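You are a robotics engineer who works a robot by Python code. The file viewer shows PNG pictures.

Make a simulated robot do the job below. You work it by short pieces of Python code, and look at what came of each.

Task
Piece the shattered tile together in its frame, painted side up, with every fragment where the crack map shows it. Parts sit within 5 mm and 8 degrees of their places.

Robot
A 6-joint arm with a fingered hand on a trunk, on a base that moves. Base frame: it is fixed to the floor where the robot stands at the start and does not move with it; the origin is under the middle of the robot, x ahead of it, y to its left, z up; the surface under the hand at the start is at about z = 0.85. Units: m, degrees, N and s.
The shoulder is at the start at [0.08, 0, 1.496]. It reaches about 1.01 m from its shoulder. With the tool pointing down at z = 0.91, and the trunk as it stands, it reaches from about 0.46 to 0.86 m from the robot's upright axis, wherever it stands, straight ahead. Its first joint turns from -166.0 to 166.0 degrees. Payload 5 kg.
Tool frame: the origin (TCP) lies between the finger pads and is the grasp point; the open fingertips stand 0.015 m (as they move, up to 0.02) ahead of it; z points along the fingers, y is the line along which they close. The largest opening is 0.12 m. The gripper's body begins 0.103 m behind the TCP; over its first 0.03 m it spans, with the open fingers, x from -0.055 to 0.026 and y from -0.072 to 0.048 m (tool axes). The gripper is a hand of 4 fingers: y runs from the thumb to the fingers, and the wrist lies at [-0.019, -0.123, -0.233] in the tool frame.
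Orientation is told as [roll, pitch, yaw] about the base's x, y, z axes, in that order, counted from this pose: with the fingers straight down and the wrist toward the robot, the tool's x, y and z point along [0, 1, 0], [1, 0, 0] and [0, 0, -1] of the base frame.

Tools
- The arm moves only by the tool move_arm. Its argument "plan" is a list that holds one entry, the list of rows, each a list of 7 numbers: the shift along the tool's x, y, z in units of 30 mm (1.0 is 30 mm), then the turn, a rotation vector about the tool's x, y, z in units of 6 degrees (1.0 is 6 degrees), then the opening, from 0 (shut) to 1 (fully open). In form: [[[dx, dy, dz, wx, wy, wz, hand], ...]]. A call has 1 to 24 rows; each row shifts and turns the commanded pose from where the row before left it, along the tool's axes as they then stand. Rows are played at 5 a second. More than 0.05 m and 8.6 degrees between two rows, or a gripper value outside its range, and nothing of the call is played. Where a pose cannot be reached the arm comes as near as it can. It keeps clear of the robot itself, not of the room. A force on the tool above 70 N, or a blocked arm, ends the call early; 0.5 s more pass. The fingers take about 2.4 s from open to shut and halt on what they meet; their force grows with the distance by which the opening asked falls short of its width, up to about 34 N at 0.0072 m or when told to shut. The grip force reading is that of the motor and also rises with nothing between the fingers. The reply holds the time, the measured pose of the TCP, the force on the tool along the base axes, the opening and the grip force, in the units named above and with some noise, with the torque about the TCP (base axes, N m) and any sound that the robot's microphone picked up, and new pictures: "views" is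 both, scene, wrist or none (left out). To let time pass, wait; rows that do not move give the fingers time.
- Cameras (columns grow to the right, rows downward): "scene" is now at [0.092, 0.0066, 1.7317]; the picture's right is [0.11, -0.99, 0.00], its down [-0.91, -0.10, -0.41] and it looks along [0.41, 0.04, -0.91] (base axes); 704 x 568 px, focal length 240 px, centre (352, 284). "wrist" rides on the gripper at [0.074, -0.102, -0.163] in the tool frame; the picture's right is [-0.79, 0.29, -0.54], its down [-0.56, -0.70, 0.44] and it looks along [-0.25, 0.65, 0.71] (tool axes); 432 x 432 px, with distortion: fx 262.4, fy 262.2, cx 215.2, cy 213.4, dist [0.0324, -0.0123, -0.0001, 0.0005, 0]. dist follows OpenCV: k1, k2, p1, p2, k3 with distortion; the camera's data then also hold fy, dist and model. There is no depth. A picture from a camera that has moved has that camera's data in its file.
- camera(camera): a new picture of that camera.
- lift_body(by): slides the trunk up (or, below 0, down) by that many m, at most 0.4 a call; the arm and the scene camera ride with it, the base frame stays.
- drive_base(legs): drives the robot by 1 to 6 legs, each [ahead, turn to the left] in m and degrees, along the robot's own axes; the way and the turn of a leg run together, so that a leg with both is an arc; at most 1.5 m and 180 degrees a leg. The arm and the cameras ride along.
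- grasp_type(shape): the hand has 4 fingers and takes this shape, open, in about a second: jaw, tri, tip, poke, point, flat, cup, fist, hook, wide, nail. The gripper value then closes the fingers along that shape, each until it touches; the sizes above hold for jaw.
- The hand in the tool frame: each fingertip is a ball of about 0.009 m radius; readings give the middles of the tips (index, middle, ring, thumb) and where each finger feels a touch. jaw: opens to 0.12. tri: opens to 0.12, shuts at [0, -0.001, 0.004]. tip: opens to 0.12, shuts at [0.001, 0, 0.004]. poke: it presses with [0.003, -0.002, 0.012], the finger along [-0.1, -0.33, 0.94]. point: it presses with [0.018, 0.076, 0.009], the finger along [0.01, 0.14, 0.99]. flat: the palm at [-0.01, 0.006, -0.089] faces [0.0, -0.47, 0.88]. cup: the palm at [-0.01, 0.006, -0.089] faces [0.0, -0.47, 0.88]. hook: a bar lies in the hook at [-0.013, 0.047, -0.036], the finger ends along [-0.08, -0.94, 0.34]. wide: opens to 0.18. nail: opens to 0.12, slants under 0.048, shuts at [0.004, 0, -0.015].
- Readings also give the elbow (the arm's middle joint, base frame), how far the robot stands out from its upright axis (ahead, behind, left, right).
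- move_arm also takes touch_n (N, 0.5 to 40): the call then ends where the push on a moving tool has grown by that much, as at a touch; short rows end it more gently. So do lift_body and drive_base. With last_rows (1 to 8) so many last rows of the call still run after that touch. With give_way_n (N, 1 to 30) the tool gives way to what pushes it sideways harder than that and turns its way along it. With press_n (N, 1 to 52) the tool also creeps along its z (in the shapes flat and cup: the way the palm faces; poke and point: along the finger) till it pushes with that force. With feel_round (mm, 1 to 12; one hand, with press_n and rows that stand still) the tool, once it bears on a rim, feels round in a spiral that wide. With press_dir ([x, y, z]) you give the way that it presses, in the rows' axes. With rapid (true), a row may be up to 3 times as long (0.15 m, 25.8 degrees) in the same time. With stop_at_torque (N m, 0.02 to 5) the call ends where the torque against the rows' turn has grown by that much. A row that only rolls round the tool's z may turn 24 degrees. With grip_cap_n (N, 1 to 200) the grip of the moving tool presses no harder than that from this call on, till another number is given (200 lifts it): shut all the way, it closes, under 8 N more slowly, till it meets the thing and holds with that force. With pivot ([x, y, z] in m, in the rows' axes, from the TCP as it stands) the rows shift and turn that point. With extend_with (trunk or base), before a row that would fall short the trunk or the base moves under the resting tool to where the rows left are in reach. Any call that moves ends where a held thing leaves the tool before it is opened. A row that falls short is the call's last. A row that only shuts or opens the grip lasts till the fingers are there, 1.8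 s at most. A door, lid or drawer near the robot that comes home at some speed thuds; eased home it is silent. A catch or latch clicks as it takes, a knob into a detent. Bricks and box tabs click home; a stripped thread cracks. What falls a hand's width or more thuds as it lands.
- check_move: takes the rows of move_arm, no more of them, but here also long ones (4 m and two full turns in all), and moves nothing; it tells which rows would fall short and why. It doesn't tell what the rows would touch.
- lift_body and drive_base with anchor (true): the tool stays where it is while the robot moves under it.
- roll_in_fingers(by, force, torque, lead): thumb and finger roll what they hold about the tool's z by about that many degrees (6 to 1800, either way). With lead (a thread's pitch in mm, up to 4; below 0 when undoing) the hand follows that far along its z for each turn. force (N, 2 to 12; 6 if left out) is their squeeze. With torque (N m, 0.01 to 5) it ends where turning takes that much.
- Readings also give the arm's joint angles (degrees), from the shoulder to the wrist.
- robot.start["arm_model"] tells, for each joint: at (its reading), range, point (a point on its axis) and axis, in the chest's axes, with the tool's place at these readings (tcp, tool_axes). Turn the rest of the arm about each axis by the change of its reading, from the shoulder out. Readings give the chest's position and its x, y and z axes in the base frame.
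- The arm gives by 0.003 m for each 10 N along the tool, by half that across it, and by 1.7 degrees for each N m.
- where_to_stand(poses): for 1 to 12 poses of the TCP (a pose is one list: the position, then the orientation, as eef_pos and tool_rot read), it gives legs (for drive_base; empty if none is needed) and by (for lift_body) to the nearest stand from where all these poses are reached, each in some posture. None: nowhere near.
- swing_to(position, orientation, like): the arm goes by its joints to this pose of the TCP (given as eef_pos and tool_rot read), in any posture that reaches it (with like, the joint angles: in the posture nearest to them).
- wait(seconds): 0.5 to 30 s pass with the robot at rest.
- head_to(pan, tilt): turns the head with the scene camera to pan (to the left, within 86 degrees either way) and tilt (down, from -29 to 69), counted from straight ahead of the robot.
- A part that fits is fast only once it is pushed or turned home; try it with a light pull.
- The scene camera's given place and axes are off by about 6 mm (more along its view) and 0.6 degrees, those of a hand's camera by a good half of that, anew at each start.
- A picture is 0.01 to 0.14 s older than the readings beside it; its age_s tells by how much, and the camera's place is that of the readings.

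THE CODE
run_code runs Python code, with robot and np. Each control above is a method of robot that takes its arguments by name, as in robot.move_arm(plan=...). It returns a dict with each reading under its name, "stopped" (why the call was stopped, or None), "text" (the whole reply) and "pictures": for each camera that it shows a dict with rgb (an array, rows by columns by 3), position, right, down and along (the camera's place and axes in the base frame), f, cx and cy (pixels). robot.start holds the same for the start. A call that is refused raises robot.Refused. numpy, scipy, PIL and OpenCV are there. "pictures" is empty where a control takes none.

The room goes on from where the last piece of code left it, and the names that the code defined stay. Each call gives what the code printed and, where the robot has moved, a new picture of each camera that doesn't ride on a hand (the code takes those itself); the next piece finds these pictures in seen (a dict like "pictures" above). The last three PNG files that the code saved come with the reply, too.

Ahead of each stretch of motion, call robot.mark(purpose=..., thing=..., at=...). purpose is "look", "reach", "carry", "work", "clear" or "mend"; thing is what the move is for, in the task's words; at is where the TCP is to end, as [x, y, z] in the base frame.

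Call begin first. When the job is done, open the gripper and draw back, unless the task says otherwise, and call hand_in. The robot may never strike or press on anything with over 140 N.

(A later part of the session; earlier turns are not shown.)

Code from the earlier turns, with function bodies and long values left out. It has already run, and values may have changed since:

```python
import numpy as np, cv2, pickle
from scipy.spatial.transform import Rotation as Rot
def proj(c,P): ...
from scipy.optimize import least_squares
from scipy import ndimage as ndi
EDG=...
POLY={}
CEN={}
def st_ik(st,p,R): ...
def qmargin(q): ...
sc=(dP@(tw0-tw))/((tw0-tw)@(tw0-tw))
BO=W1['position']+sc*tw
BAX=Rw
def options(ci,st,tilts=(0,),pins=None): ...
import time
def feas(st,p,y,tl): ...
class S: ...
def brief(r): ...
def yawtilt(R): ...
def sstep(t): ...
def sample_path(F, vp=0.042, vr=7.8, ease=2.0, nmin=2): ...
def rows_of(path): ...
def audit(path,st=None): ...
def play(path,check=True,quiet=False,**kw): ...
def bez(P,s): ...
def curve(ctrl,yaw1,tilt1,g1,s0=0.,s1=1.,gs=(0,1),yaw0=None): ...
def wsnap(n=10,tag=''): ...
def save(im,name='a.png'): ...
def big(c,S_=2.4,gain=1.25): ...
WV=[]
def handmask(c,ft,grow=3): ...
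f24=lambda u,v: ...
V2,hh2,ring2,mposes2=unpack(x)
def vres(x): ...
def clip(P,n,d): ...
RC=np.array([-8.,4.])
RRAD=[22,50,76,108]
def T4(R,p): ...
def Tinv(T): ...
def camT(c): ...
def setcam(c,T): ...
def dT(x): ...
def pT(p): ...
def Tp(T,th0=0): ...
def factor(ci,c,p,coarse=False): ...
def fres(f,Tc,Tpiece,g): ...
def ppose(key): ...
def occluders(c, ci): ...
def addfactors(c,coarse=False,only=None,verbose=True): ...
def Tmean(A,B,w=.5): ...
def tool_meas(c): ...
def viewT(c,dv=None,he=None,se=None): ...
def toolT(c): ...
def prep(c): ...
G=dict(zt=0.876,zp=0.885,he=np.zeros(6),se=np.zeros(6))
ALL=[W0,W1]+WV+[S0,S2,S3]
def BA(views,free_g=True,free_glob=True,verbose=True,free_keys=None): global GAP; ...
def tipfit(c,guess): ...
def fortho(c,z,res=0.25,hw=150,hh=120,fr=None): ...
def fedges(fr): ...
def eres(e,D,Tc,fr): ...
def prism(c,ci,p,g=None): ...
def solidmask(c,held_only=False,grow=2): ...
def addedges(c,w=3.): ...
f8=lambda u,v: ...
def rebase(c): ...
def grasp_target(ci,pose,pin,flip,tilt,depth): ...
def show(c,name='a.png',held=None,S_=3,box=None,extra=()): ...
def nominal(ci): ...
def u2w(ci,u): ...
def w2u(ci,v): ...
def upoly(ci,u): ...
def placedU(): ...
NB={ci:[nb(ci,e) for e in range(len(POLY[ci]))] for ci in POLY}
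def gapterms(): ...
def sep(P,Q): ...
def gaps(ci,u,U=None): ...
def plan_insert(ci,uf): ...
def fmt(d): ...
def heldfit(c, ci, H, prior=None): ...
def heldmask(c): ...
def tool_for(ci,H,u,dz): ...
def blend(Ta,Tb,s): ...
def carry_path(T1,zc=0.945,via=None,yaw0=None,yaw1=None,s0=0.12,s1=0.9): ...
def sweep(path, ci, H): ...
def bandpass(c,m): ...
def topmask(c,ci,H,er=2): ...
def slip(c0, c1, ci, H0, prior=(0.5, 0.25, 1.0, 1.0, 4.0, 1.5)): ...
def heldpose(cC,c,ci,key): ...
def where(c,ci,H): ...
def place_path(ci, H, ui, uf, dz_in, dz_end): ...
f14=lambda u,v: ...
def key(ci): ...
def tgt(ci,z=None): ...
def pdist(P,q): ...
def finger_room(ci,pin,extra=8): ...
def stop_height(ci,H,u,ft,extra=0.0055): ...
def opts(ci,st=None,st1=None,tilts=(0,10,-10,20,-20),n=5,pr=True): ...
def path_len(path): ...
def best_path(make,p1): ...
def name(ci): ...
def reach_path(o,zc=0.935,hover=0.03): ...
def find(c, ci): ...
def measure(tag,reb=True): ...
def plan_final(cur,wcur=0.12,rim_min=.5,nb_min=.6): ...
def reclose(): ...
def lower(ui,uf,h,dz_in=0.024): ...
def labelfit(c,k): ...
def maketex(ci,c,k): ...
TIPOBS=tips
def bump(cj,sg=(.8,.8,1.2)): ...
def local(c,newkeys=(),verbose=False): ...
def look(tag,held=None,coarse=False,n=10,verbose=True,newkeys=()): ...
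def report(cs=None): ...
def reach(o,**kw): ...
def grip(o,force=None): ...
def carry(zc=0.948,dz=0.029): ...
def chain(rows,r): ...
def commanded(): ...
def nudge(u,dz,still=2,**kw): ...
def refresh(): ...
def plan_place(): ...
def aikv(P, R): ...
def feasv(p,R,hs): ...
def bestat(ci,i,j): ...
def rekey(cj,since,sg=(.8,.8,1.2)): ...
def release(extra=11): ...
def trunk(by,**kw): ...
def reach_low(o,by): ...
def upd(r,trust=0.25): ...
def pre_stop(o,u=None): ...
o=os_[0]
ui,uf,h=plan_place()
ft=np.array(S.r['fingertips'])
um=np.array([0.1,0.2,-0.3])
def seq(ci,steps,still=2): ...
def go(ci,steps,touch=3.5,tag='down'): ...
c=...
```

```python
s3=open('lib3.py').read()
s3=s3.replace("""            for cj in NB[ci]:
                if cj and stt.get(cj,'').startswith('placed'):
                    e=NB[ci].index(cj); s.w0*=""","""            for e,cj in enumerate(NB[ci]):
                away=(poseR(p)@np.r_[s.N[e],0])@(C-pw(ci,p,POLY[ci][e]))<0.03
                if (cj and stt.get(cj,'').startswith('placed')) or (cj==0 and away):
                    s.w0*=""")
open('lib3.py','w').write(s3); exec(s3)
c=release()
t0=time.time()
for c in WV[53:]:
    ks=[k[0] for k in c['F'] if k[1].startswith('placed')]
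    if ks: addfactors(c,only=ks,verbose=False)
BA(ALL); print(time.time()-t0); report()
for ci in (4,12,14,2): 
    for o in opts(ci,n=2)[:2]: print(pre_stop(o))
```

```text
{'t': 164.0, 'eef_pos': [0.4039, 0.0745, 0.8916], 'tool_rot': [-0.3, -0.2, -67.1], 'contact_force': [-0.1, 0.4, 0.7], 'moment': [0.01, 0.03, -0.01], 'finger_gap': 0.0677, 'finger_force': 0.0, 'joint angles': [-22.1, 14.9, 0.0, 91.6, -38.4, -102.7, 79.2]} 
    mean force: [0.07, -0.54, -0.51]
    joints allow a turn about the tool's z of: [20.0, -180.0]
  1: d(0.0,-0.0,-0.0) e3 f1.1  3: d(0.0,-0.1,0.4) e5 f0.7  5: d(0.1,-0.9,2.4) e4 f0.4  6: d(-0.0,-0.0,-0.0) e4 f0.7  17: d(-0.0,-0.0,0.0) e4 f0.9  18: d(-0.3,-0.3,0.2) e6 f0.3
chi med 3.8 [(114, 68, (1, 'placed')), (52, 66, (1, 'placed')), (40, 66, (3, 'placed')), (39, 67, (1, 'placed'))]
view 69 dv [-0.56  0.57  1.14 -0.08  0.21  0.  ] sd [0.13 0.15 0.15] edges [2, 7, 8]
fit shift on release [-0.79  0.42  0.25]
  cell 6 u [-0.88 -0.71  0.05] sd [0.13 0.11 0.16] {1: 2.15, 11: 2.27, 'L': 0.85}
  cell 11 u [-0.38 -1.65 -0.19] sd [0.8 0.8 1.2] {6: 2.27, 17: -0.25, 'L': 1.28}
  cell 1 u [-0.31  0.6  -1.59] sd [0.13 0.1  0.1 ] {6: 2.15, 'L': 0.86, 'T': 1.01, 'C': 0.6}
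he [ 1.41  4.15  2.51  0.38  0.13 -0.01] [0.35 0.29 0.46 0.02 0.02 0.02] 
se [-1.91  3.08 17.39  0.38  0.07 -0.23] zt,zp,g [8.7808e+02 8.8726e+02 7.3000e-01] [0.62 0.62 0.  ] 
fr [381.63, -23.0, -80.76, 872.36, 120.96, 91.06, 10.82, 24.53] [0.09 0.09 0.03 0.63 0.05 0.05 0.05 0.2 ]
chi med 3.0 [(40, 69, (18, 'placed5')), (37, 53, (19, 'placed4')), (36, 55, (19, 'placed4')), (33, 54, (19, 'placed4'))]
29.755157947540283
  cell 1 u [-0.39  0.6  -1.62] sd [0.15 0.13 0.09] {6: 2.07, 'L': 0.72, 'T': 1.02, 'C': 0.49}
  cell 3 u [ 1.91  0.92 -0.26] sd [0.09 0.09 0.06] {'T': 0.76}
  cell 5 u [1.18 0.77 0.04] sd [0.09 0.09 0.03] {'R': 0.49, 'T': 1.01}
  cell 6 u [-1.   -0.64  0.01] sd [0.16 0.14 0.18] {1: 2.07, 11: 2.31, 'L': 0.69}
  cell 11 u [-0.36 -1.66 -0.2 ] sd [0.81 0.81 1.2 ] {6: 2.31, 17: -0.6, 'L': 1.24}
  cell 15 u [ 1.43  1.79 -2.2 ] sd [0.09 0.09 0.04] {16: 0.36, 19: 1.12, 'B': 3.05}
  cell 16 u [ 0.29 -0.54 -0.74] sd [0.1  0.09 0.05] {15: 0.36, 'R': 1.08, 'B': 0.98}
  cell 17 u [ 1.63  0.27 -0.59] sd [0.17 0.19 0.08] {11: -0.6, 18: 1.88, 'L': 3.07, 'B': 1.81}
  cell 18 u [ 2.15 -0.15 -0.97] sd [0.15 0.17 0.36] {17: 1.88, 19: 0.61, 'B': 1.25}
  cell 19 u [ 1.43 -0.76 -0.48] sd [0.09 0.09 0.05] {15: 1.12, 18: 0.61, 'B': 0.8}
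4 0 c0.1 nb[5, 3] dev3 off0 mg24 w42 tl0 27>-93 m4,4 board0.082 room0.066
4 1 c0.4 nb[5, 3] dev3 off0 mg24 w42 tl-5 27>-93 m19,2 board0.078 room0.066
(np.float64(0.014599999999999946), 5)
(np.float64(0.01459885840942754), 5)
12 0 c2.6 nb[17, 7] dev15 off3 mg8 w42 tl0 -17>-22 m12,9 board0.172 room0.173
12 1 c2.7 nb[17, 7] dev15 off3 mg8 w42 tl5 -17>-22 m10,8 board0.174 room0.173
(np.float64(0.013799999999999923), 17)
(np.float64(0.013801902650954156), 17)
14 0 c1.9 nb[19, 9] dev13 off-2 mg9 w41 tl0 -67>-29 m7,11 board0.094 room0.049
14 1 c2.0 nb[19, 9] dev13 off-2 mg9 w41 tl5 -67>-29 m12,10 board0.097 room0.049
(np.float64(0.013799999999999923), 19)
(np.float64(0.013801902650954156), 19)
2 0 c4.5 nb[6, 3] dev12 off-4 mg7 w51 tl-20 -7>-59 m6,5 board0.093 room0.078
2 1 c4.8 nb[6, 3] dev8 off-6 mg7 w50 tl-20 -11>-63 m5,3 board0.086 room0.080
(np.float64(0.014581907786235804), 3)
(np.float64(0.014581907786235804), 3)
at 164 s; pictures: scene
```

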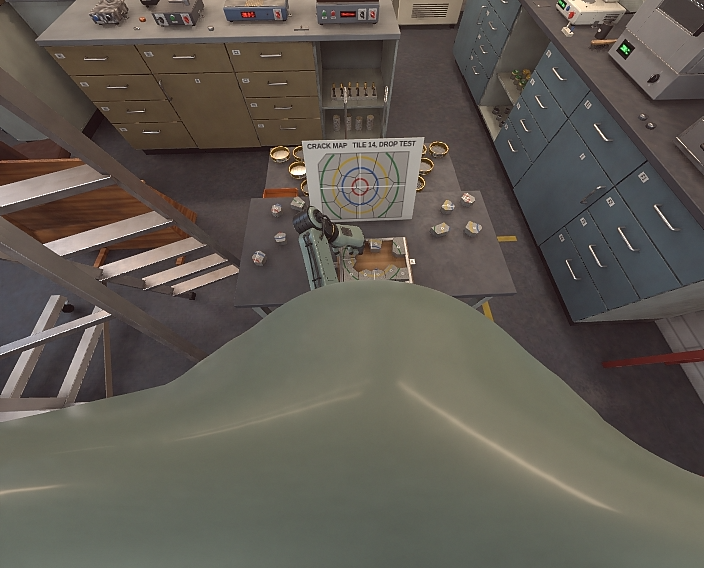

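```python
lib13=r'''
def mapT(m): return T4(BAX,BO)@dT(m[:6])
def maprel(Tc,m):
    T=Tinv(Tc)@mapT(m); T[:3,3]/=(sc*(1+m[6]/1000)); return T
MS=[];MN=[]
for a_,b_ in EDG[:41]:
    A,B_=V2[a_],V2[b_]; l=np.linalg.norm(B_-A); t=(B_-A)/l
    for s in np.arange(3.,l-2.5,1.5):
        P=A+s*t
        if np.min(np.abs(np.linalg.norm(P-RC)-np.array(RRAD)))>5 and np.min(np.abs(P-RC))>4.5: MS.append(P); MN.append([-t[1],t[0]])
MS=np.array(MS);MN=np.array(MN)
def addmap(c):
    c.pop('M',None); T=maprel(camT(c),G['map']); img=c['f32'].mean(-1); mk=cv2.dilate(c['mask'].astype(np.uint8),np.ones((7,7),np.uint8))>0
    cam=dict(c); setcam(cam,np.eye(4)); P3=np.c_[MS,np.zeros(len(MS))]; T3=np.c_[MN[:,1],-MN[:,0],np.zeros(len(MS))]
    mv=lambda T,x:T@T4(Rot.from_rotvec(np.radians(x[3:])).as_matrix(),x[:3]); pj=lambda T,P:proj(cam,P@T[:3,:3].T+T[:3,3])
    for w in (4.5,3.,2.5):
        uv=pj(T,P3); tt=pj(T,P3+T3)-uv; tt/=np.linalg.norm(tt,axis=1,keepdims=True); N=np.c_[tt[:,1],-tt[:,0]]; ts=np.arange(-w,w+.01,.25)
        res_=np.abs(((pj(T,P3+np.c_[MN,np.zeros(len(MS))])-uv)*N).sum(1))
        U=uv[:,None]+ts[None,:,None]*N[:,None]; ok=np.isfinite(U).all((1,2))&(res_>.55); U=np.nan_to_num(U); u=np.clip(np.round(U).astype(int),0,431)
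        ok&=(U.min((1,2))>2)&(U.max((1,2))<429)&~mk[u[...,1],u[...,0]].any(1); idx=np.where(ok)[0]
        if len(idx)<40: return 0
        g=ndi.map_coordinates(img,[U[idx,:,1],U[idx,:,0]],order=3); base=g[:,:2].mean(1)[:,None]+(g[:,-2:].mean(1)-g[:,:2].mean(1))[:,None]*np.linspace(0,1,len(ts)); dk=base-g
        ww=np.clip(dk-.4*dk.max(1,keepdims=True),0,None); t0=(ww*ts).sum(1)/np.maximum(ww.sum(1),1e-6); good=dk.max(1)>8; idx=idx[good]
        if len(idx)<40: return 0
        ob=uv[idx]+t0[good,None]*N[idx]; f=lambda x:((pj(mv(T,x),P3[idx])-ob)*N[idx]).sum(1)
        s=least_squares(lambda x:np.r_[f(x),x*[.02,.02,.02,.05,.05,.05]],np.zeros(6),loss='soft_l1',f_scale=.15,diff_step=None); r=f(s.x); T=mv(T,s.x)
    inl=np.abs(r)<.35
    if inl.mean()<.8: return -1
    J=np.stack([(f(np.eye(6)[i]*.01)-f(-np.eye(6)[i]*.01))/.02 for i in range(6)],1)[inl]
    c['M']=(T,np.linalg.qr(J/(0.08*np.sqrt(max(inl.sum(),60)/12)))[1]); return int(inl.sum())
def mres(M,Tc,m):
    D=Tinv(M[0])@maprel(Tc,m); return M[1]@np.r_[D[:3,3],np.degrees(Rot.from_matrix(D[:3,:3]).as_rotvec())]
'''
open('lib13.py','w').write(lib13); exec(lib13); print(sc)
u_,s_,vt_=np.linalg.svd(BAX); BAX=u_@vt_
s7=open('lib7.py').read()
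s7=s7.replace("NG=23;","NG=30;").replace("G['fr'],np.concatenate([c['dv']","G['fr'],G['map'],np.concatenate([c['dv']").replace("G['fr']=x[15:23].copy();","G['fr']=x[15:23].copy(); G['map']=x[23:30].copy();").replace("if j<6 or j>=15]","if j<6 or 15<=j<23]")
s7=s7.replace("        for e,D in c.get('E',{}).items():","""        if 'M' in c: blocks.append((lambda x,c=c,iv=iv: mres(c['M'],viewT(c,x[iv],x[:6],x[6:12]),x[23:30]),[j for j in gi if j<6 or j>=23]+iv,(c,'map')))
        for e,D in c.get('E',{}).items():""")
open('lib7.py','w').write(s7); tips=list(TIPOBS); exec(s7); TIPOBS=tips
# start value of the board pose from the two early views
Rm=cv2.Rodrigues(mposes2[4][:3])[0]; Tm_=camT(WV[0])@T4(Rm,mposes2[4][3:]*sc); D=Tinv(T4(BAX,BO))@Tm_
G['map']=np.r_[D[:3,3]*1000,np.degrees(Rot.from_matrix(D[:3,:3]).as_rotvec()),0]; print(G['map'])
for it in range(2):
    ns=[addmap(c) for c in ALL if 'dist' in c]; print(ns)
    BA(ALL); print(np.round(G['map'],2))
report()
```

```text
0.0013508483638264071
[ 2.07340219 -0.23551662  1.38817147  0.57519519  0.06823326  0.18086208
  0.        ]
[281, 468, 192, 0, 0, 0, 0, 0, 198, 171, 176, 174, 315, 0, 0, 0, 0, 0, 0, 0, 0, 0, 0, 246, 182, 181, 181, 0, 0, 0, 0, 0, 0, 0, 0, 0, 0, 0, 0, 0, 325, 268, 268, 0, 0, 0, 0, 0, 0, 206, 178, 178, 0, 0, 0, 0, 0, 0, 0, 0, 0, 0, 0, 0, 0, 0, 0, 0, 124, 95, 95, 96]
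he [ 1.43  4.15  2.43  0.38  0.13 -0.01] [0.35 0.29 0.45 0.02 0.02 0.02] 
se [-2.14  3.03 17.59  0.38  0.09 -0.24] zt,zp,g [8.7818e+02 8.8729e+02 7.3000e-01] [0.62 0.62 0.  ] 
fr [381.62, -22.99, -80.77, 872.37, 120.93, 91.07, 10.83, 24.7] [0.09 0.09 0.03 0.62 0.05 0.05 0.05 0.19]
chi med 3.3 [(111, 49, 'map'), (51, 69, (18, 'placed5')), (38, 53, (19, 'placed4')), (36, 55, (19, 'placed4'))]
[ 3.96 -0.87 -2.94  0.41  0.02  0.21 10.19]
[281, 468, 192, 0, 0, 0, 0, 0, 198, 171, 176, 174, 315, 0, 0, 0, 0, 0, 0, 0, 0, 0, 0, 246, 182, 181, 181, 104, 50, 50, 0, 0, 0, 0, 0, 0, 0, 0, 0, 0, 325, 268, 268, 0, 0, 0, 0, 0, 0, 206, 178, 178, 0, 0, 0, 0, 0, 0, 0, 0, 0, 0, 0, 0, 0, 54, 0, 0, 124, 95, 95, 96]
he [ 1.43  4.18  2.46  0.39  0.13 -0.02] [0.35 0.29 0.45 0.02 0.02 0.02] 
se [-2.07  3.09 17.63  0.38  0.09 -0.24] zt,zp,g [8.7814e+02 8.8726e+02 7.3000e-01] [0.62 0.62 0.  ] 
fr [381.62, -22.99, -80.76, 872.33, 120.92, 91.07, 10.84, 24.71] [0.09 0.09 0.03 0.62 0.05 0.05 0.05 0.19]
chi med 3.1 [(70, 69, (18, 'placed5')), (38, 53, (19, 'placed4')), (37, 55, (19, 'placed4')), (34, 54, (19, 'placed4'))]
[ 3.99 -0.96 -3.08  0.41  0.03  0.21 10.33]
  cell 1 u [-0.47  0.59 -1.5 ] sd [0.13 0.11 0.09] {6: 2.14, 'L': 0.64, 'T': 1.05, 'C': 0.34}
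  cell 3 u [ 1.84  0.97 -0.22] sd [0.09 0.09 0.06] {'T': 0.73}
  cell 5 u [1.14 0.82 0.05] sd [0.09 0.09 0.03] {'R': 0.49, 'T': 0.97}
  cell 6 u [-0.97 -0.72  0.11] sd [0.13 0.12 0.15] {1: 2.14, 11: 2.17, 'L': 0.66}
  cell 11 u [-0.41 -1.63 -0.18] sd [0.81 0.81 1.2 ] {6: 2.17, 17: -0.08, 'L': 1.17}
  cell 15 u [ 1.41  1.82 -2.19] sd [0.09 0.09 0.04] {16: 0.36, 19: 1.12, 'B': 3.09}
  cell 16 u [ 0.27 -0.51 -0.73] sd [0.09 0.09 0.05] {15: 0.36, 'R': 1.07, 'B': 1.02}
  cell 17 u [ 1.94 -0.2  -0.53] sd [0.15 0.16 0.07] {11: -0.08, 18: 1.75, 'L': 3.36, 'B': 1.37}
  cell 18 u [ 2.33 -0.46 -0.89] sd [0.15 0.16 0.37] {17: 1.75, 19: 0.42, 'B': 0.98}
  cell 19 u [ 1.41 -0.75 -0.47] sd [0.09 0.09 0.05] {15: 1.12, 18: 0.42, 'B': 0.84}
at 164 s; pictures: none, as the robot has not moved
```

```python
def look(tag,held=None,coarse=False,n=10,verbose=True,newkeys=()):
    c=wsnap(n,tag)
    if held is not None: c['held']=held.copy()
    prep(c); c['hand']=c['mask'].copy()
    if held is not None: c['mask']=c['mask']|solidmask(c,True)
    addfactors(c,coarse,verbose=False); addedges(c,3.5); local(c,newkeys)
    try: nm=addmap(c)
    except Exception as e: nm=str(e); c.pop('M',None)
    addfactors(c,False,verbose=verbose); addedges(c,2.5); local(c,newkeys,verbose)
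    ALL.append(c)
    if verbose: print('view',c['id'],'dv',np.round(c['dv'],2),'sd',np.round(c['sd'][:3],2),'edges',list(c['E']),'map',nm)
    return c
report()
for ci in (4,12,14,7,2):
    os_=opts(ci,n=4)
    for o in os_[:4]: print('    stop',pre_stop(o))
def plan_pic(name='b.png',extra={},sc_=4):
    im=np.full((200*sc_,260*sc_,3),255,np.uint8); f=lambda P:np.round((np.array(P)*[1,-1]+[130,100])*sc_*16).astype(np.int32)
    a,b=G['fr'][4:6]; cv2.polylines(im,[f([(-a,-b),(a,-b),(a,b),(-a,b)])],True,(0,0,0),1,cv2.LINE_AA,4)
    U=placedU()
    for ci in POLY:
        if ci in U: cv2.fillConvexPoly(im,f(upoly(ci,U[ci])),(120,160,220),cv2.LINE_AA,4)
        cv2.polylines(im,[f(upoly(ci,np.zeros(3)))],True,(180,180,180) if ci not in U else (60,60,160),1,cv2.LINE_AA,4)
        cv2.putText(im,str(ci),tuple(int(v) for v in f(CEN[ci])//16),0,.7,(0,0,0),2)
    for ci,u in extra.items(): cv2.polylines(im,[f(upoly(ci,u))],True,(255,0,0),1,cv2.LINE_AA,4)
    save(im,name)
plan_pic(); show(WV[-1])
for ci in POLY: print(ci,np.round(CEN[ci],1),NB[ci],np.round(POLY[ci],1).tolist())
```

```text
cell 1 u [-0.47  0.59 -1.5 ] sd [0.13 0.11 0.09] {6: 2.14, 'L': 0.64, 'T': 1.05, 'C': 0.34}
  cell 3 u [ 1.84  0.97 -0.22] sd [0.09 0.09 0.06] {'T': 0.73}
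  cell 5 u [1.14 0.82 0.05] sd [0.09 0.09 0.03] {'R': 0.49, 'T': 0.97}
  cell 6 u [-0.97 -0.72  0.11] sd [0.13 0.12 0.15] {1: 2.14, 11: 2.17, 'L': 0.66}
  cell 11 u [-0.41 -1.63 -0.18] sd [0.81 0.81 1.2 ] {6: 2.17, 17: -0.08, 'L': 1.17}
  cell 15 u [ 1.41  1.82 -2.19] sd [0.09 0.09 0.04] {16: 0.36, 19: 1.12, 'B': 3.09}
  cell 16 u [ 0.27 -0.51 -0.73] sd [0.09 0.09 0.05] {15: 0.36, 'R': 1.07, 'B': 1.02}
  cell 17 u [ 1.94 -0.2  -0.53] sd [0.15 0.16 0.07] {11: -0.08, 18: 1.75, 'L': 3.36, 'B': 1.37}
  cell 18 u [ 2.33 -0.46 -0.89] sd [0.15 0.16 0.37] {17: 1.75, 19: 0.42, 'B': 0.98}
  cell 19 u [ 1.41 -0.75 -0.47] sd [0.09 0.09 0.05] {15: 1.12, 18: 0.42, 'B': 0.84}
4 0 c0.1 nb[5, 3] dev3 off0 mg24 w42 tl0 27>-93 m4,4 board0.082 room0.066
4 1 c0.4 nb[5, 3] dev3 off0 mg24 w42 tl-5 27>-93 m19,2 board0.078 room0.066
4 2 c0.6 nb[5, 3] dev7 off0 mg23 w42 tl0 23>-97 m12,2 board0.085 room0.063
4 3 c0.6 nb[5, 3] dev7 off0 mg22 w42 tl-5 31>-89 m14,3 board0.076 room0.068
    stop (np.float64(0.014599999999999946), 5)
    stop (np.float64(0.01459885840942754), 5)
    stop (np.float64(0.014599999999999946), 5)
    stop (np.float64(0.01459885840942754), 5)
12 0 c2.6 nb[17, 7] dev15 off3 mg8 w42 tl0 -17>-22 m12,9 board0.172 room0.173
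12 1 c2.7 nb[17, 7] dev15 off3 mg8 w42 tl5 -17>-22 m10,8 board0.174 room0.173
12 2 c2.7 nb[17, 7] dev15 off3 mg8 w42 tl-5 -17>-22 m15,11 board0.171 room0.173
12 3 c3.1 nb[17, 7] dev15 off3 mg8 w42 tl10 -17>-22 m8,6 board0.175 room0.173
    stop (np.float64(0.013799999999999923), 17)
    stop (np.float64(0.013801902650954156), 17)
    stop (np.float64(0.013801902650954156), 17)
    stop (np.float64(0.013807596123493804), 17)
14 0 c1.9 nb[19, 9] dev13 off-2 mg9 w41 tl0 -67>-29 m7,11 board0.094 room0.049
14 1 c2.0 nb[19, 9] dev13 off-2 mg9 w41 tl5 -67>-29 m12,10 board0.097 room0.049
14 2 c2.2 nb[15, 8] dev14 off-2 mg8 w44 tl0 5>43 m37,18 board0.080 room0.052
14 3 c2.4 nb[15, 8] dev14 off-2 mg8 w44 tl5 5>43 m36,15 board0.076 room0.052
    stop (np.float64(0.013799999999999923), 19)
    stop (np.float64(0.013801902650954267), 19)
    stop (np.float64(0.013799999999999923), 15)
    stop (np.float64(0.013801902650954156), 15)
7 0 c1.3 nb[13, 6] dev11 off1 mg9 w46 tl0 -41>59 m11,16 board0.133 room0.039
7 1 c1.4 nb[13, 6] dev11 off1 mg9 w46 tl5 -41>59 m13,13 board0.129 room0.039
7 2 c1.4 nb[13, 6] dev11 off1 mg9 w46 tl-5 -41>59 m9,19 board0.137 room0.039
7 3 c1.8 nb[13, 6] dev11 off1 mg9 w46 tl10 -41>59 m16,10 board0.124 room0.039
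    stop (np.float64(0.014599999999999946), 6)
    stop (np.float64(0.01459885840942754), 6)
    stop (np.float64(0.01459885840942754), 6)
    stop (np.float64(0.014595442325903596), 6)
2 0 c4.5 nb[6, 3] dev12 off-4 mg7 w51 tl-20 -7>-59 m6,5 board0.093 room0.079
2 1 c4.8 nb[6, 3] dev8 off-6 mg7 w50 tl-20 -11>-63 m5,3 board0.086 room0.080
2 2 c5.0 nb[6, 3] dev16 off-2 mg8 w52 tl-20 -3>-55 m6,7 board0.100 room0.077
    stop (np.float64(0.014581907786235915), 3)
    stop (np.float64(0.014581907786235915), 3)
    stop (np.float64(0.014581907786235804), 3)
1 [-89.1  69.1] [0, 6, 2, 0, 0] [[-120.0, 65.9], [-120.0, 47.2], [-66.6, 54.0], [-58.1, 90.0], [-96.0, 90.0]]
2 [-37.9  60.8] [6, 7, 8, 3, 0, 1] [[-66.6, 54.0], [-58.0, 36.3], [-21.3, 29.7], [-10.5, 41.5], [-18.2, 90.0], [-58.1, 90.0]]
3 [ 9.3 67.1] [8, 4, 0, 2] [[-10.5, 41.5], [25.2, 39.1], [39.3, 90.0], [-18.2, 90.0]]
4 [53. 58.] [8, 9, 5, 0, 3] [[25.2, 39.1], [37.6, 24.2], [69.5, 27.7], [79.8, 90.0], [39.3, 90.0]]
5 [97.5 51.1] [9, 10, 0, 0, 4] [[69.5, 27.7], [87.0, 13.1], [120.0, 12.7], [120.0, 90.0], [79.8, 90.0]]
6 [-90.3  32. ] [11, 7, 2, 1, 0] [[-120.0, 15.4], [-73.0, 9.3], [-58.0, 36.3], [-66.6, 54.0], [-120.0, 47.2]]
7 [-44.8  11.6] [11, 12, 13, 8, 2, 6] [[-73.0, 9.3], [-66.7, -5.4], [-40.2, -13.9], [-18.1, 2.8], [-21.3, 29.7], [-58.0, 36.3]]
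8 [ 6.8 17.6] [13, 14, 9, 4, 3, 2, 7] [[-18.1, 2.8], [2.8, -10.1], [29.0, -0.7], [37.6, 24.2], [25.2, 39.1], [-10.5, 41.5], [-21.3, 29.7]]
9 [57.3  1.6] [14, 15, 10, 5, 4, 8] [[29.0, -0.7], [51.2, -28.9], [66.1, -29.4], [87.0, 13.1], [69.5, 27.7], [37.6, 24.2]]
10 [ 97.3 -16.6] [15, 16, 0, 5, 9] [[66.1, -29.4], [80.1, -44.1], [120.0, -41.8], [120.0, 12.7], [87.0, 13.1]]
11 [-97.1 -10.4] [17, 12, 7, 6, 0] [[-120.0, -35.9], [-84.6, -35.3], [-66.7, -5.4], [-73.0, 9.3], [-120.0, 15.4]]
12 [-59.3 -30.4] [17, 18, 13, 7, 11] [[-84.6, -35.3], [-65.7, -55.5], [-37.1, -41.7], [-40.2, -13.9], [-66.7, -5.4]]
13 [-18.1 -25.1] [18, 19, 14, 8, 7, 12] [[-37.1, -41.7], [-18.3, -52.4], [1.3, -40.5], [2.8, -10.1], [-18.1, 2.8], [-40.2, -13.9]]
14 [ 23.4 -26.9] [19, 15, 9, 8, 13] [[1.3, -40.5], [28.7, -53.4], [51.2, -28.9], [29.0, -0.7], [2.8, -10.1]]
15 [ 54.4 -60.8] [19, 0, 16, 10, 9, 14] [[28.7, -53.4], [34.6, -90.0], [69.4, -90.0], [80.1, -44.1], [66.1, -29.4], [51.2, -28.9]]
16 [ 97.5 -67.4] [0, 0, 10, 15] [[69.4, -90.0], [120.0, -90.0], [120.0, -41.8], [80.1, -44.1]]
17 [-94.8 -63.9] [0, 18, 12, 11, 0] [[-120.0, -90.0], [-69.0, -90.0], [-65.7, -55.5], [-84.6, -35.3], [-120.0, -35.9]]
18 [-42.1 -69.1] [0, 19, 13, 12, 17] [[-69.0, -90.0], [-17.8, -90.0], [-18.3, -52.4], [-37.1, -41.7], [-65.7, -55.5]]
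19 [  6.3 -68.7] [0, 15, 14, 13, 18] [[-17.8, -90.0], [34.6, -90.0], [28.7, -53.4], [1.3, -40.5], [-18.3, -52.4]]
at 164 s; pictures: b.png, a.png
```

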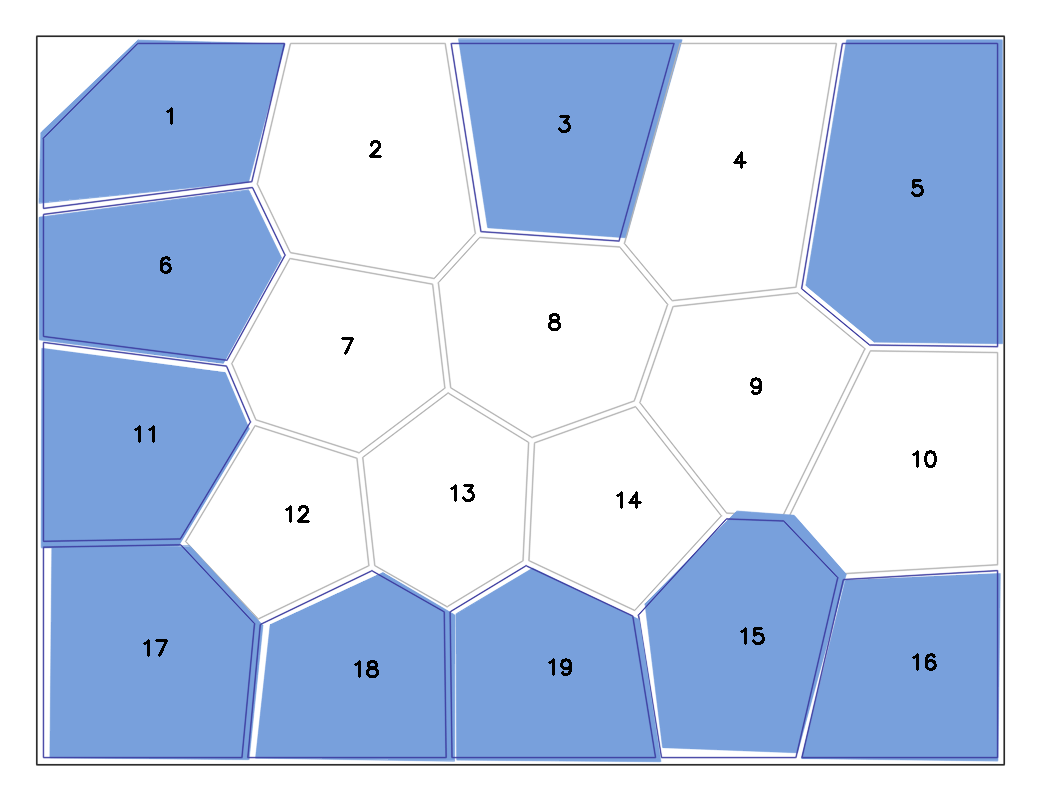

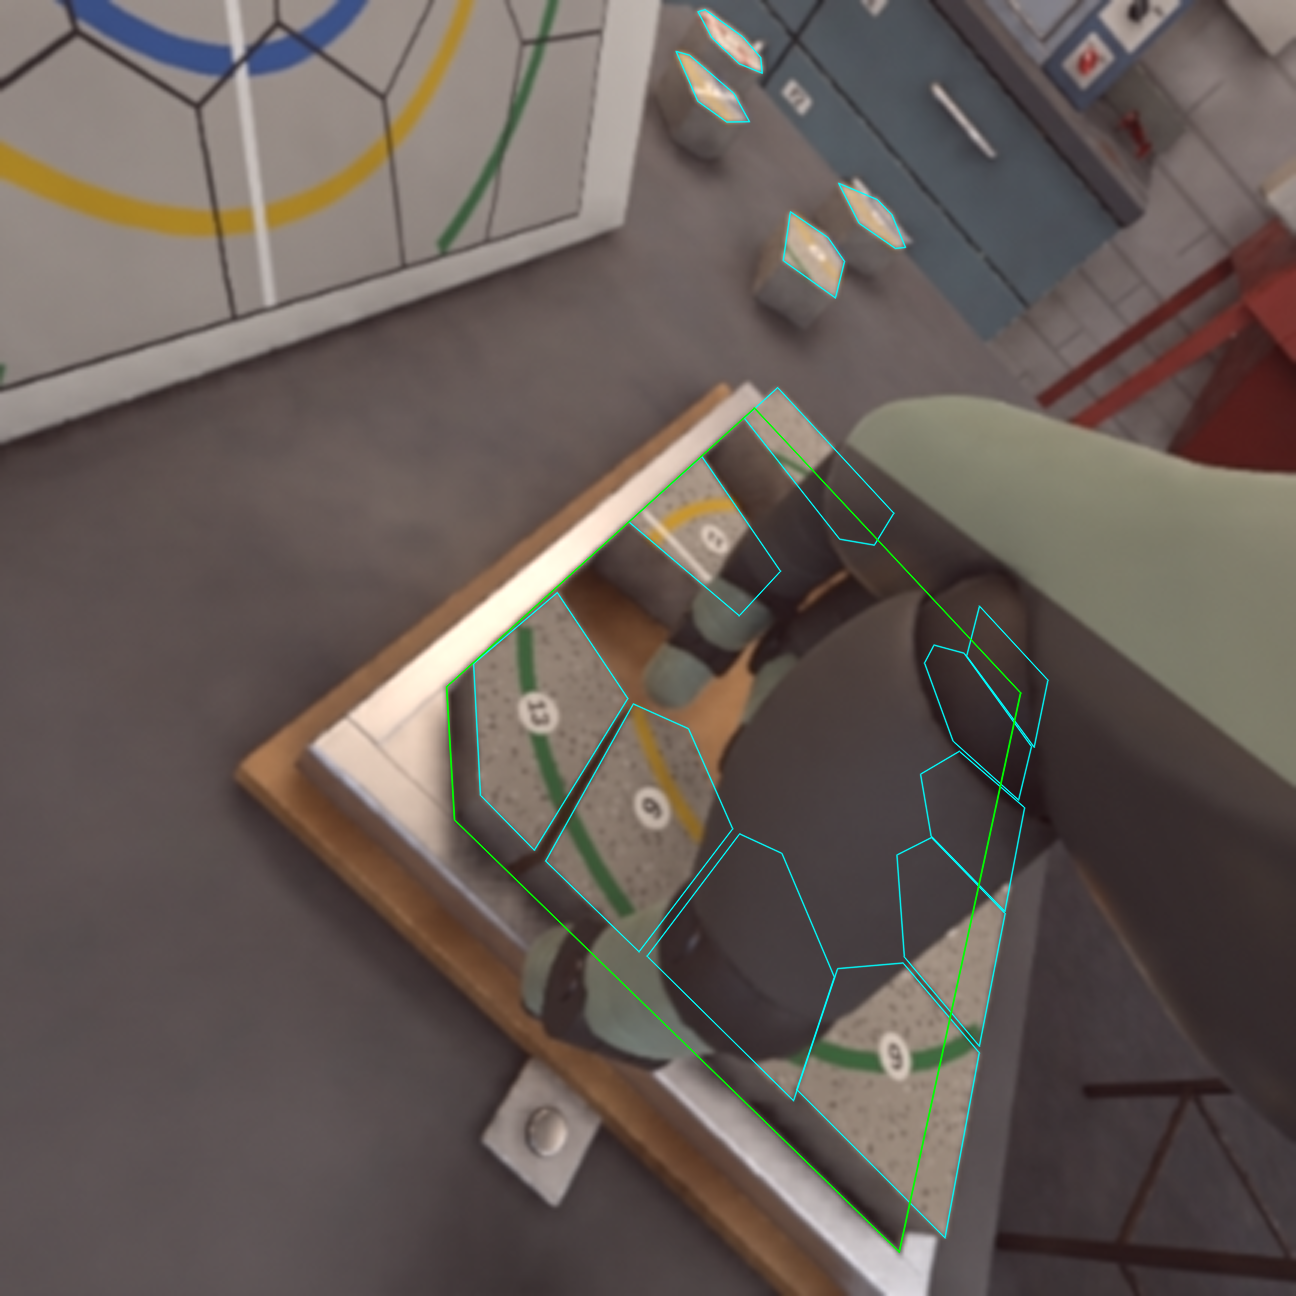

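```python
o=opts(4,pr=False)[0]; c=reach(o); show(c); print(find(c,4))
```

```text
path {'n': 17, 'margin': 7.7, 'board': 0.074, 'elbow': 0.093, 'dq': 11} bow 0 s0 0.1
  2: d(0.0,-0.0,-0.1) e5 f1.1  4: d(-0.0,0.0,0.1) e6 f1.0
chi med 2.9 [(71, 69, (18, 'placed5')), (18, 69, (5, 'placed')), (10, 69, (17, 'placed6')), (9, 66, (5, 'placed'))]
view 70 dv [ 0.53 -0.47 -0.4   0.03 -0.03  0.02] sd [0.07 0.04 0.06] edges [6, 7] map 53
rebase (array([-1.2, -0.6, -0.4]), array([-0.12,  0.28, -0.23]))
True
at 168 s; pictures: scene, a.png
```

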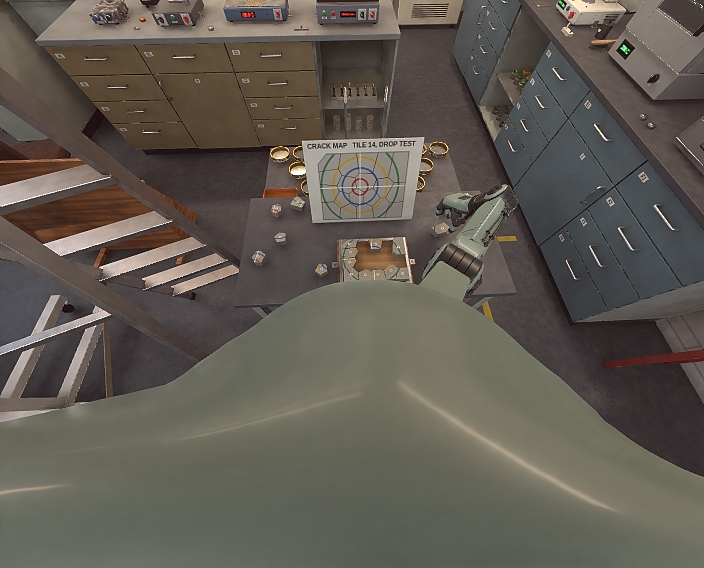

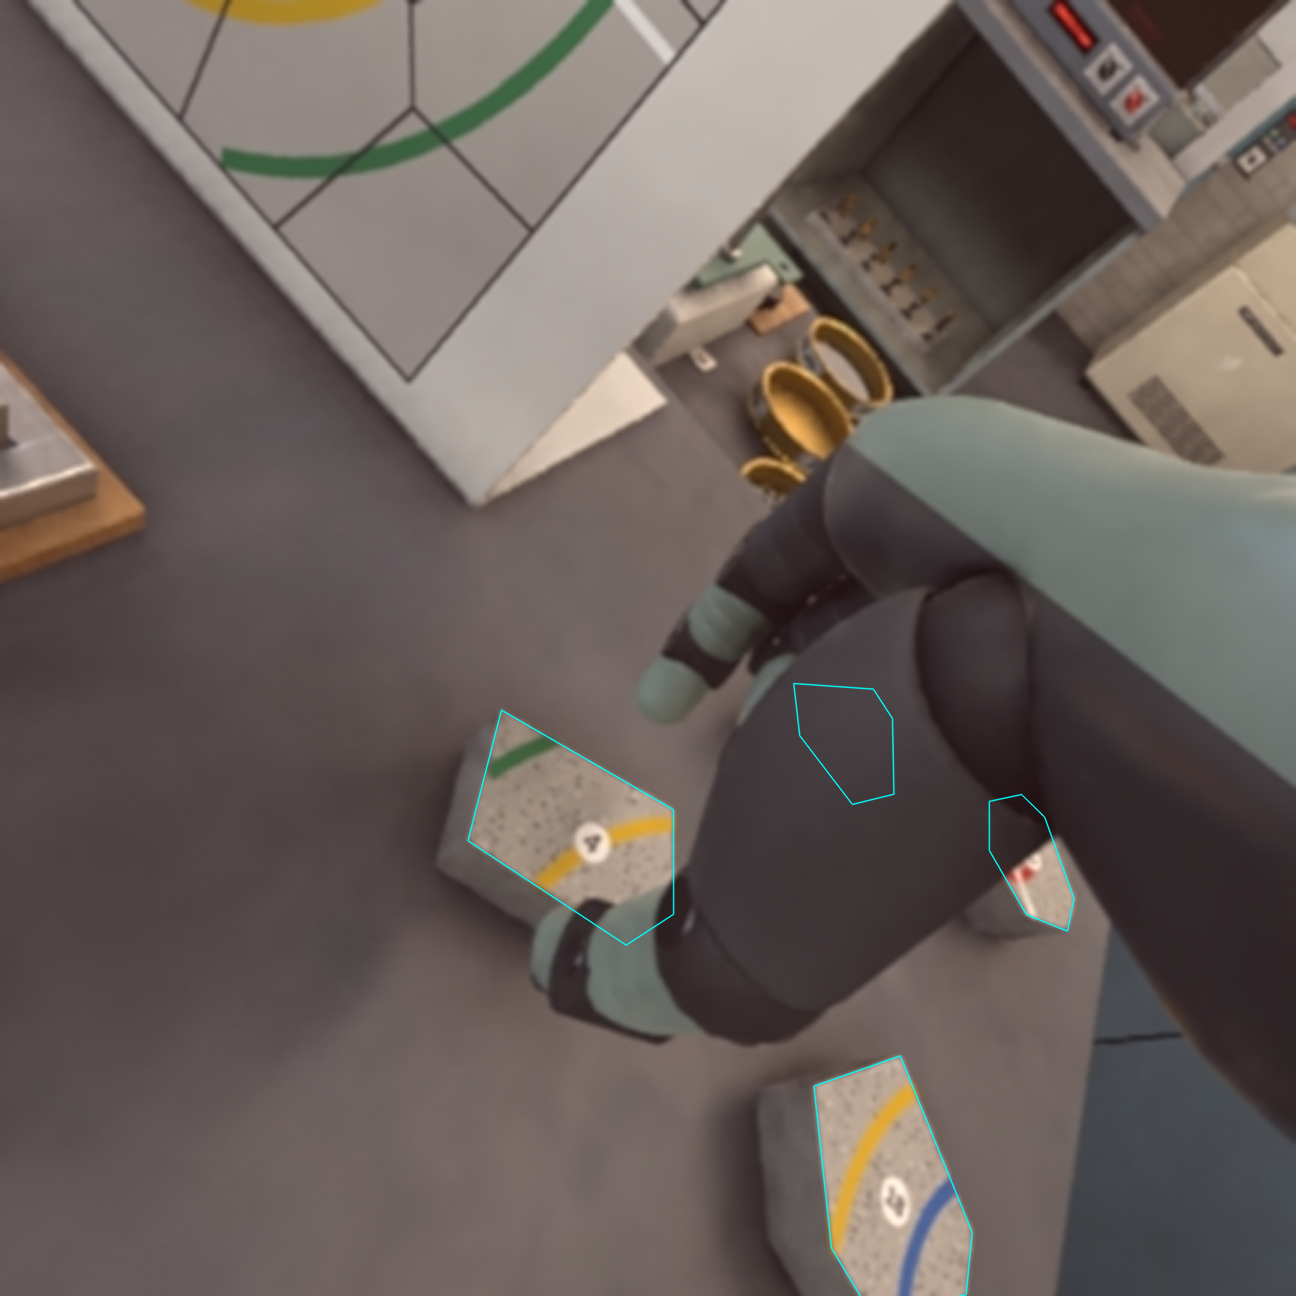

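```python
c=grip(o); show(c,held=S.H)
for rm in (.5,1.5):
    uf,gi=plan_final(4,rim_min=rm,nb_min=.8); print(uf,gi,fmt(gaps(4,uf)))
d=np.array([-np.sin(np.radians(12.5)),-np.cos(np.radians(12.5)),0])
for s in (0,5,10,15,20,25):
    u=uf+s*d; T=tool_for(4,S.H,u,0.015); print(s,np.round(u,1),fmt(gaps(4,u)),qmargin(st_ik(S.st,T[:3,3],T[:3,:3])))
```

```text
texture 0.95
grasp error mm [0.2 1.4 0.3]
{'t': 171.3, 'eef_pos': [0.559, -0.2796, 0.8798], 'tool_rot': [-0.1, -0.1, 28.0], 'contact_force': [0.8, -0.3, -0.5], 'moment': [-0.02, 0.02, 0.01], 'finger_gap': 0.0347, 'finger_force': 12.3, 'joint angles': [32.2, 51.9, 0.0, 25.2, 36.3, -61.8, -73.3]} 
    mean force: [-0.14, -0.1, 0.19]
    touch: [[-0.0002, 0.0201, 0.0046], -, -, [-0.0005, -0.0222, 0.0029]]
    joints allow a turn about the tool's z of: [120.0, 0.0]
closure {'d': array([-0.12,  0.24, -0.01,  0.55, -0.  ,  0.  ]), 'sd': array([0.06, 0.03, 0.05, 0.14, 0.02, 0.02]), 'e': 4.3, 'frac': np.float64(0.74)} w 41.6 top z in tool 0.7
[ 1.56420628  1.31032064 -0.00853265] (np.float64(0.48224296223935426), np.float64(1.6631269193859184)) {3: 1.0, 5: 1.09, 'T': 0.49}
[ 1.45880365  0.32467393 -0.02130078] (np.float64(0.4802819864959085), np.float64(1.692286206290986)) {3: 1.17, 5: 1.03, 'T': 1.48}
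0 [ 1.5  0.3 -0. ] {3: 1.17, 5: 1.03, 'T': 1.48} 6.419184060603641
5 [ 0.4 -4.6 -0. ] {3: 1.46, 5: 1.3, 'T': 6.36} 6.017757692642064
10 [-0.7 -9.4 -0. ] {3: 1.74, 5: 1.57} 5.626596630933236
15 [ -1.8 -14.3  -0. ] {3: 2.03, 5: 1.84} 5.245274908680528
20 [ -2.9 -19.2  -0. ] {3: 2.31, 5: 2.12} 4.873401966782353
25 [ -4.  -24.1  -0. ] {3: 2.6, 5: 2.39} 4.510618774973125
at 171 s; pictures: scene, a.png
```

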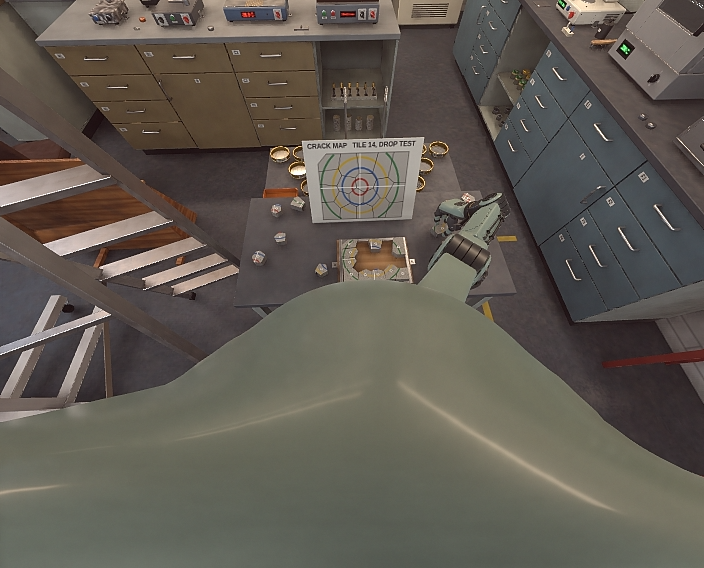

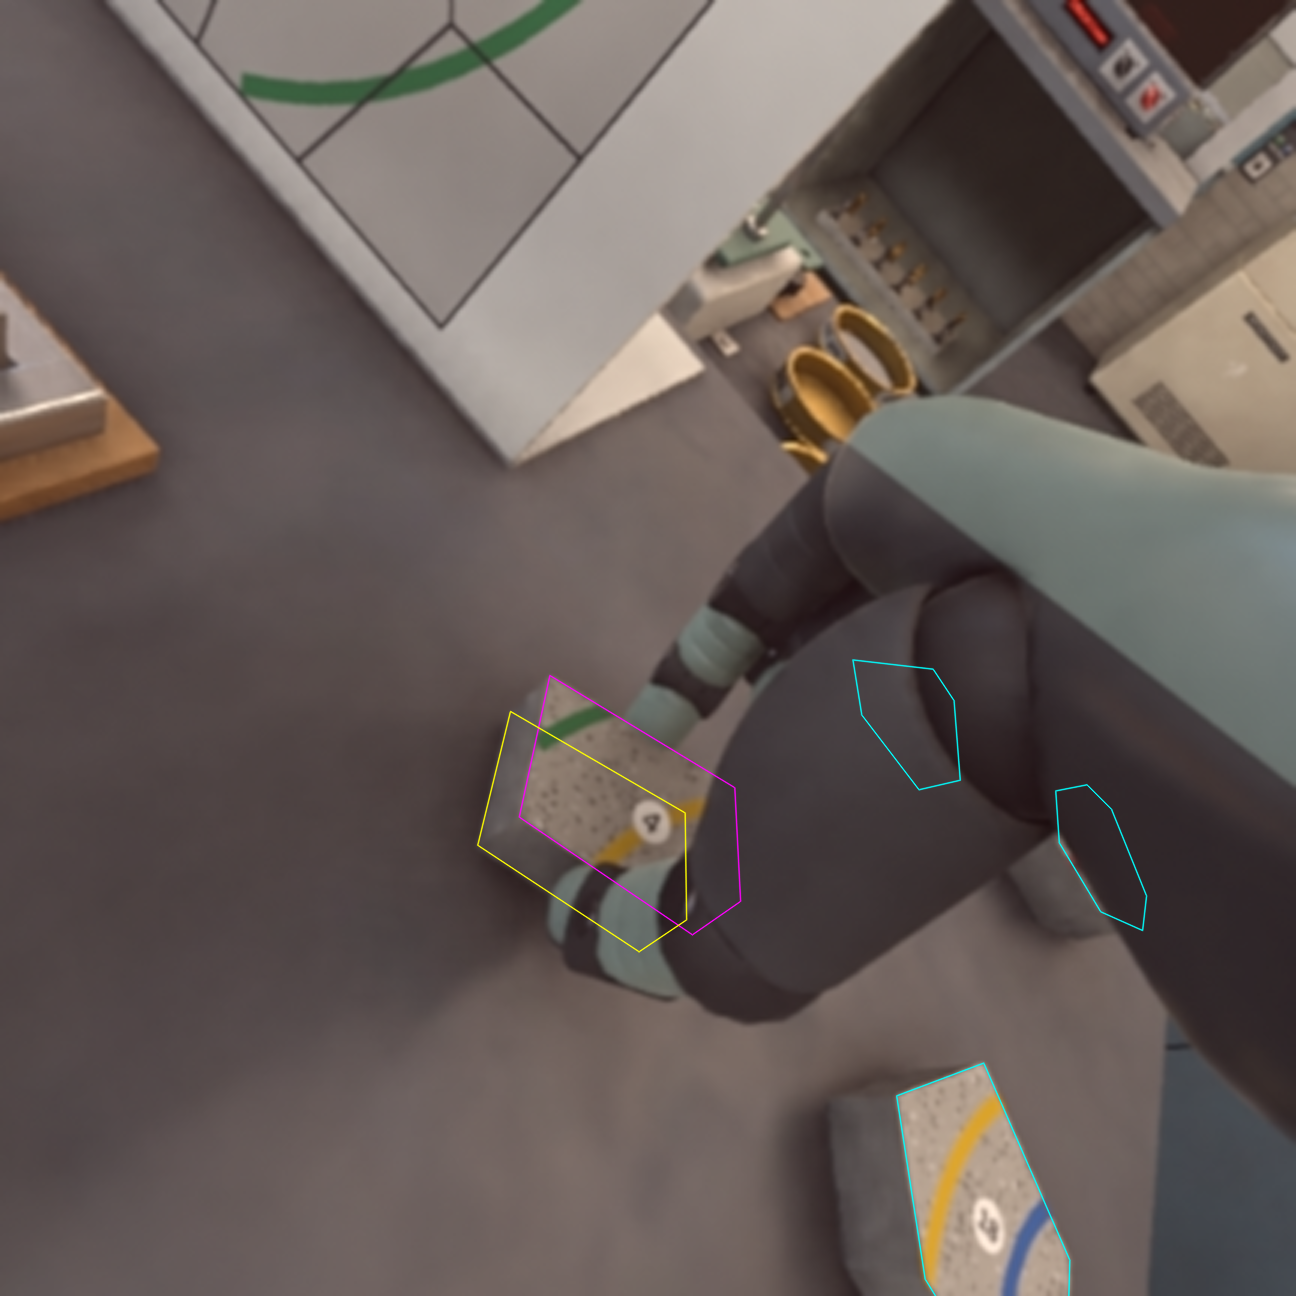

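```python
def carry(zc=0.948,dz=0.029,ui=None):
    o=S.o; ci=o['ci']; uf,gi=plan_final(ci); ui=plan_insert(ci,uf) if ui is None else ui; T1=tool_for(ci,S.H,ui,dz)
    path,a=best_path(lambda via,s0,s1:carry_path(T1,zc,via,s0=s0+.03,s1=s1),T1[:3,3]); sw=sweep(path,ci,S.H); print('sweep',sw)
    assert a['margin']>-2.5 and a['board']>0.005 and sw>min(0.0035,dz-0.0245),a
    robot.mark(purpose='carry',thing=name(ci),at=tool_for(ci,S.H,uf,0)[:3,3].tolist()); r=play(path+[path[-1]]*2); assert not r['stopped']
    return measure('hoverplace%d'%ci)
c=carry(ui=uf+15*d); refresh(); ui,uf,h=plan_place(); show(c,held=S.H); report([3,5])
```

```text
path {'n': 20, 'margin': 2.8, 'board': 0.081, 'elbow': 0.106, 'dq': 13} bow 0 s0 0.1
sweep 0.005
{'t': 175.9, 'eef_pos': [0.4369, -0.0692, 0.9171], 'tool_rot': [0.2, 0.0, -93.7], 'contact_force': [-0.1, -0.3, -1.9], 'moment': [0.01, 0.0, 0.01], 'finger_gap': 0.0356, 'finger_force': 12.3, 'joint angles': [-6.0, 23.3, 0.0, 83.6, -38.9, -109.1, 87.3]} 
    mean force: [-0.14, -0.21, -1.63]
    touch: [[0.0001, 0.0199, 0.005], -, -, [-0.0002, -0.0217, 0.0028]]
    joints allow a turn about the tool's z of: [10.0, -200.0]
  2: d(0.1,0.1,-0.0) e5 f1.5  3: d(-0.0,-0.0,0.0) e6 f1.2  5: d(0.1,-0.2,0.1) e5 f0.5  9: d(0.0,0.0,0.2) e6 f0.7  18: d(0.2,0.1,0.1) e5 f0.5  19: d(-0.1,0.0,-0.0) e4 f1.0
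chi med 5.0 [(71, 69, (18, 'placed5')), (33, 73, (18, 'placed5')), (25, 73, (19, 'placed4')), (22, 73, (5, 'placed'))]
view 73 dv [-0.06 -0.53  0.15  0.02 -0.11  0.05] sd [0.03 0.02 0.05] edges [2, 7] map 0
slip {'d': array([-0.05, -0.12,  0.33,  0.23,  0.42, -0.08]), 'sd': array([0.06, 0.09, 0.12, 0.22, 0.17, 0.1 ]), 'ncc': 0.988}
rebase (array([ 1.6,  0.1, -0.1]), array([ 0.11, -0.11, -0.15]))
held u [ -1.17 -12.29  -0.12] bottom [ -1.26 -12.02] dz 28.5 tilt [ 0.31 -0.61] {3: 1.95, 5: 1.64}
zp-zt 9.11 top z in tool 0.8 rebase (array([-0., -0., -0.]), array([-0.01, -0.01,  0.  ]))
held u [ -1.17 -12.32  -0.11] bottom [ -1.26 -12.04] dz 28.5 tilt [ 0.31 -0.62] {3: 1.97, 5: 1.61}
final [ 1.47  0.32 -0.02] {3: 1.2, 5: 1.0, 'T': 1.48} later gaps [0.48 1.65] | insert [ 0.09 -5.58  0.05] {3: 1.44, 5: 1.44} | stop 0.0141 5
  cell 3 u [ 1.84  0.97 -0.19] sd [0.08 0.09 0.05] {'T': 0.74}
  cell 5 u [1.12 0.83 0.05] sd [0.09 0.09 0.03] {'R': 0.5, 'T': 0.95}
at 176 s; pictures: scene, a.png
```

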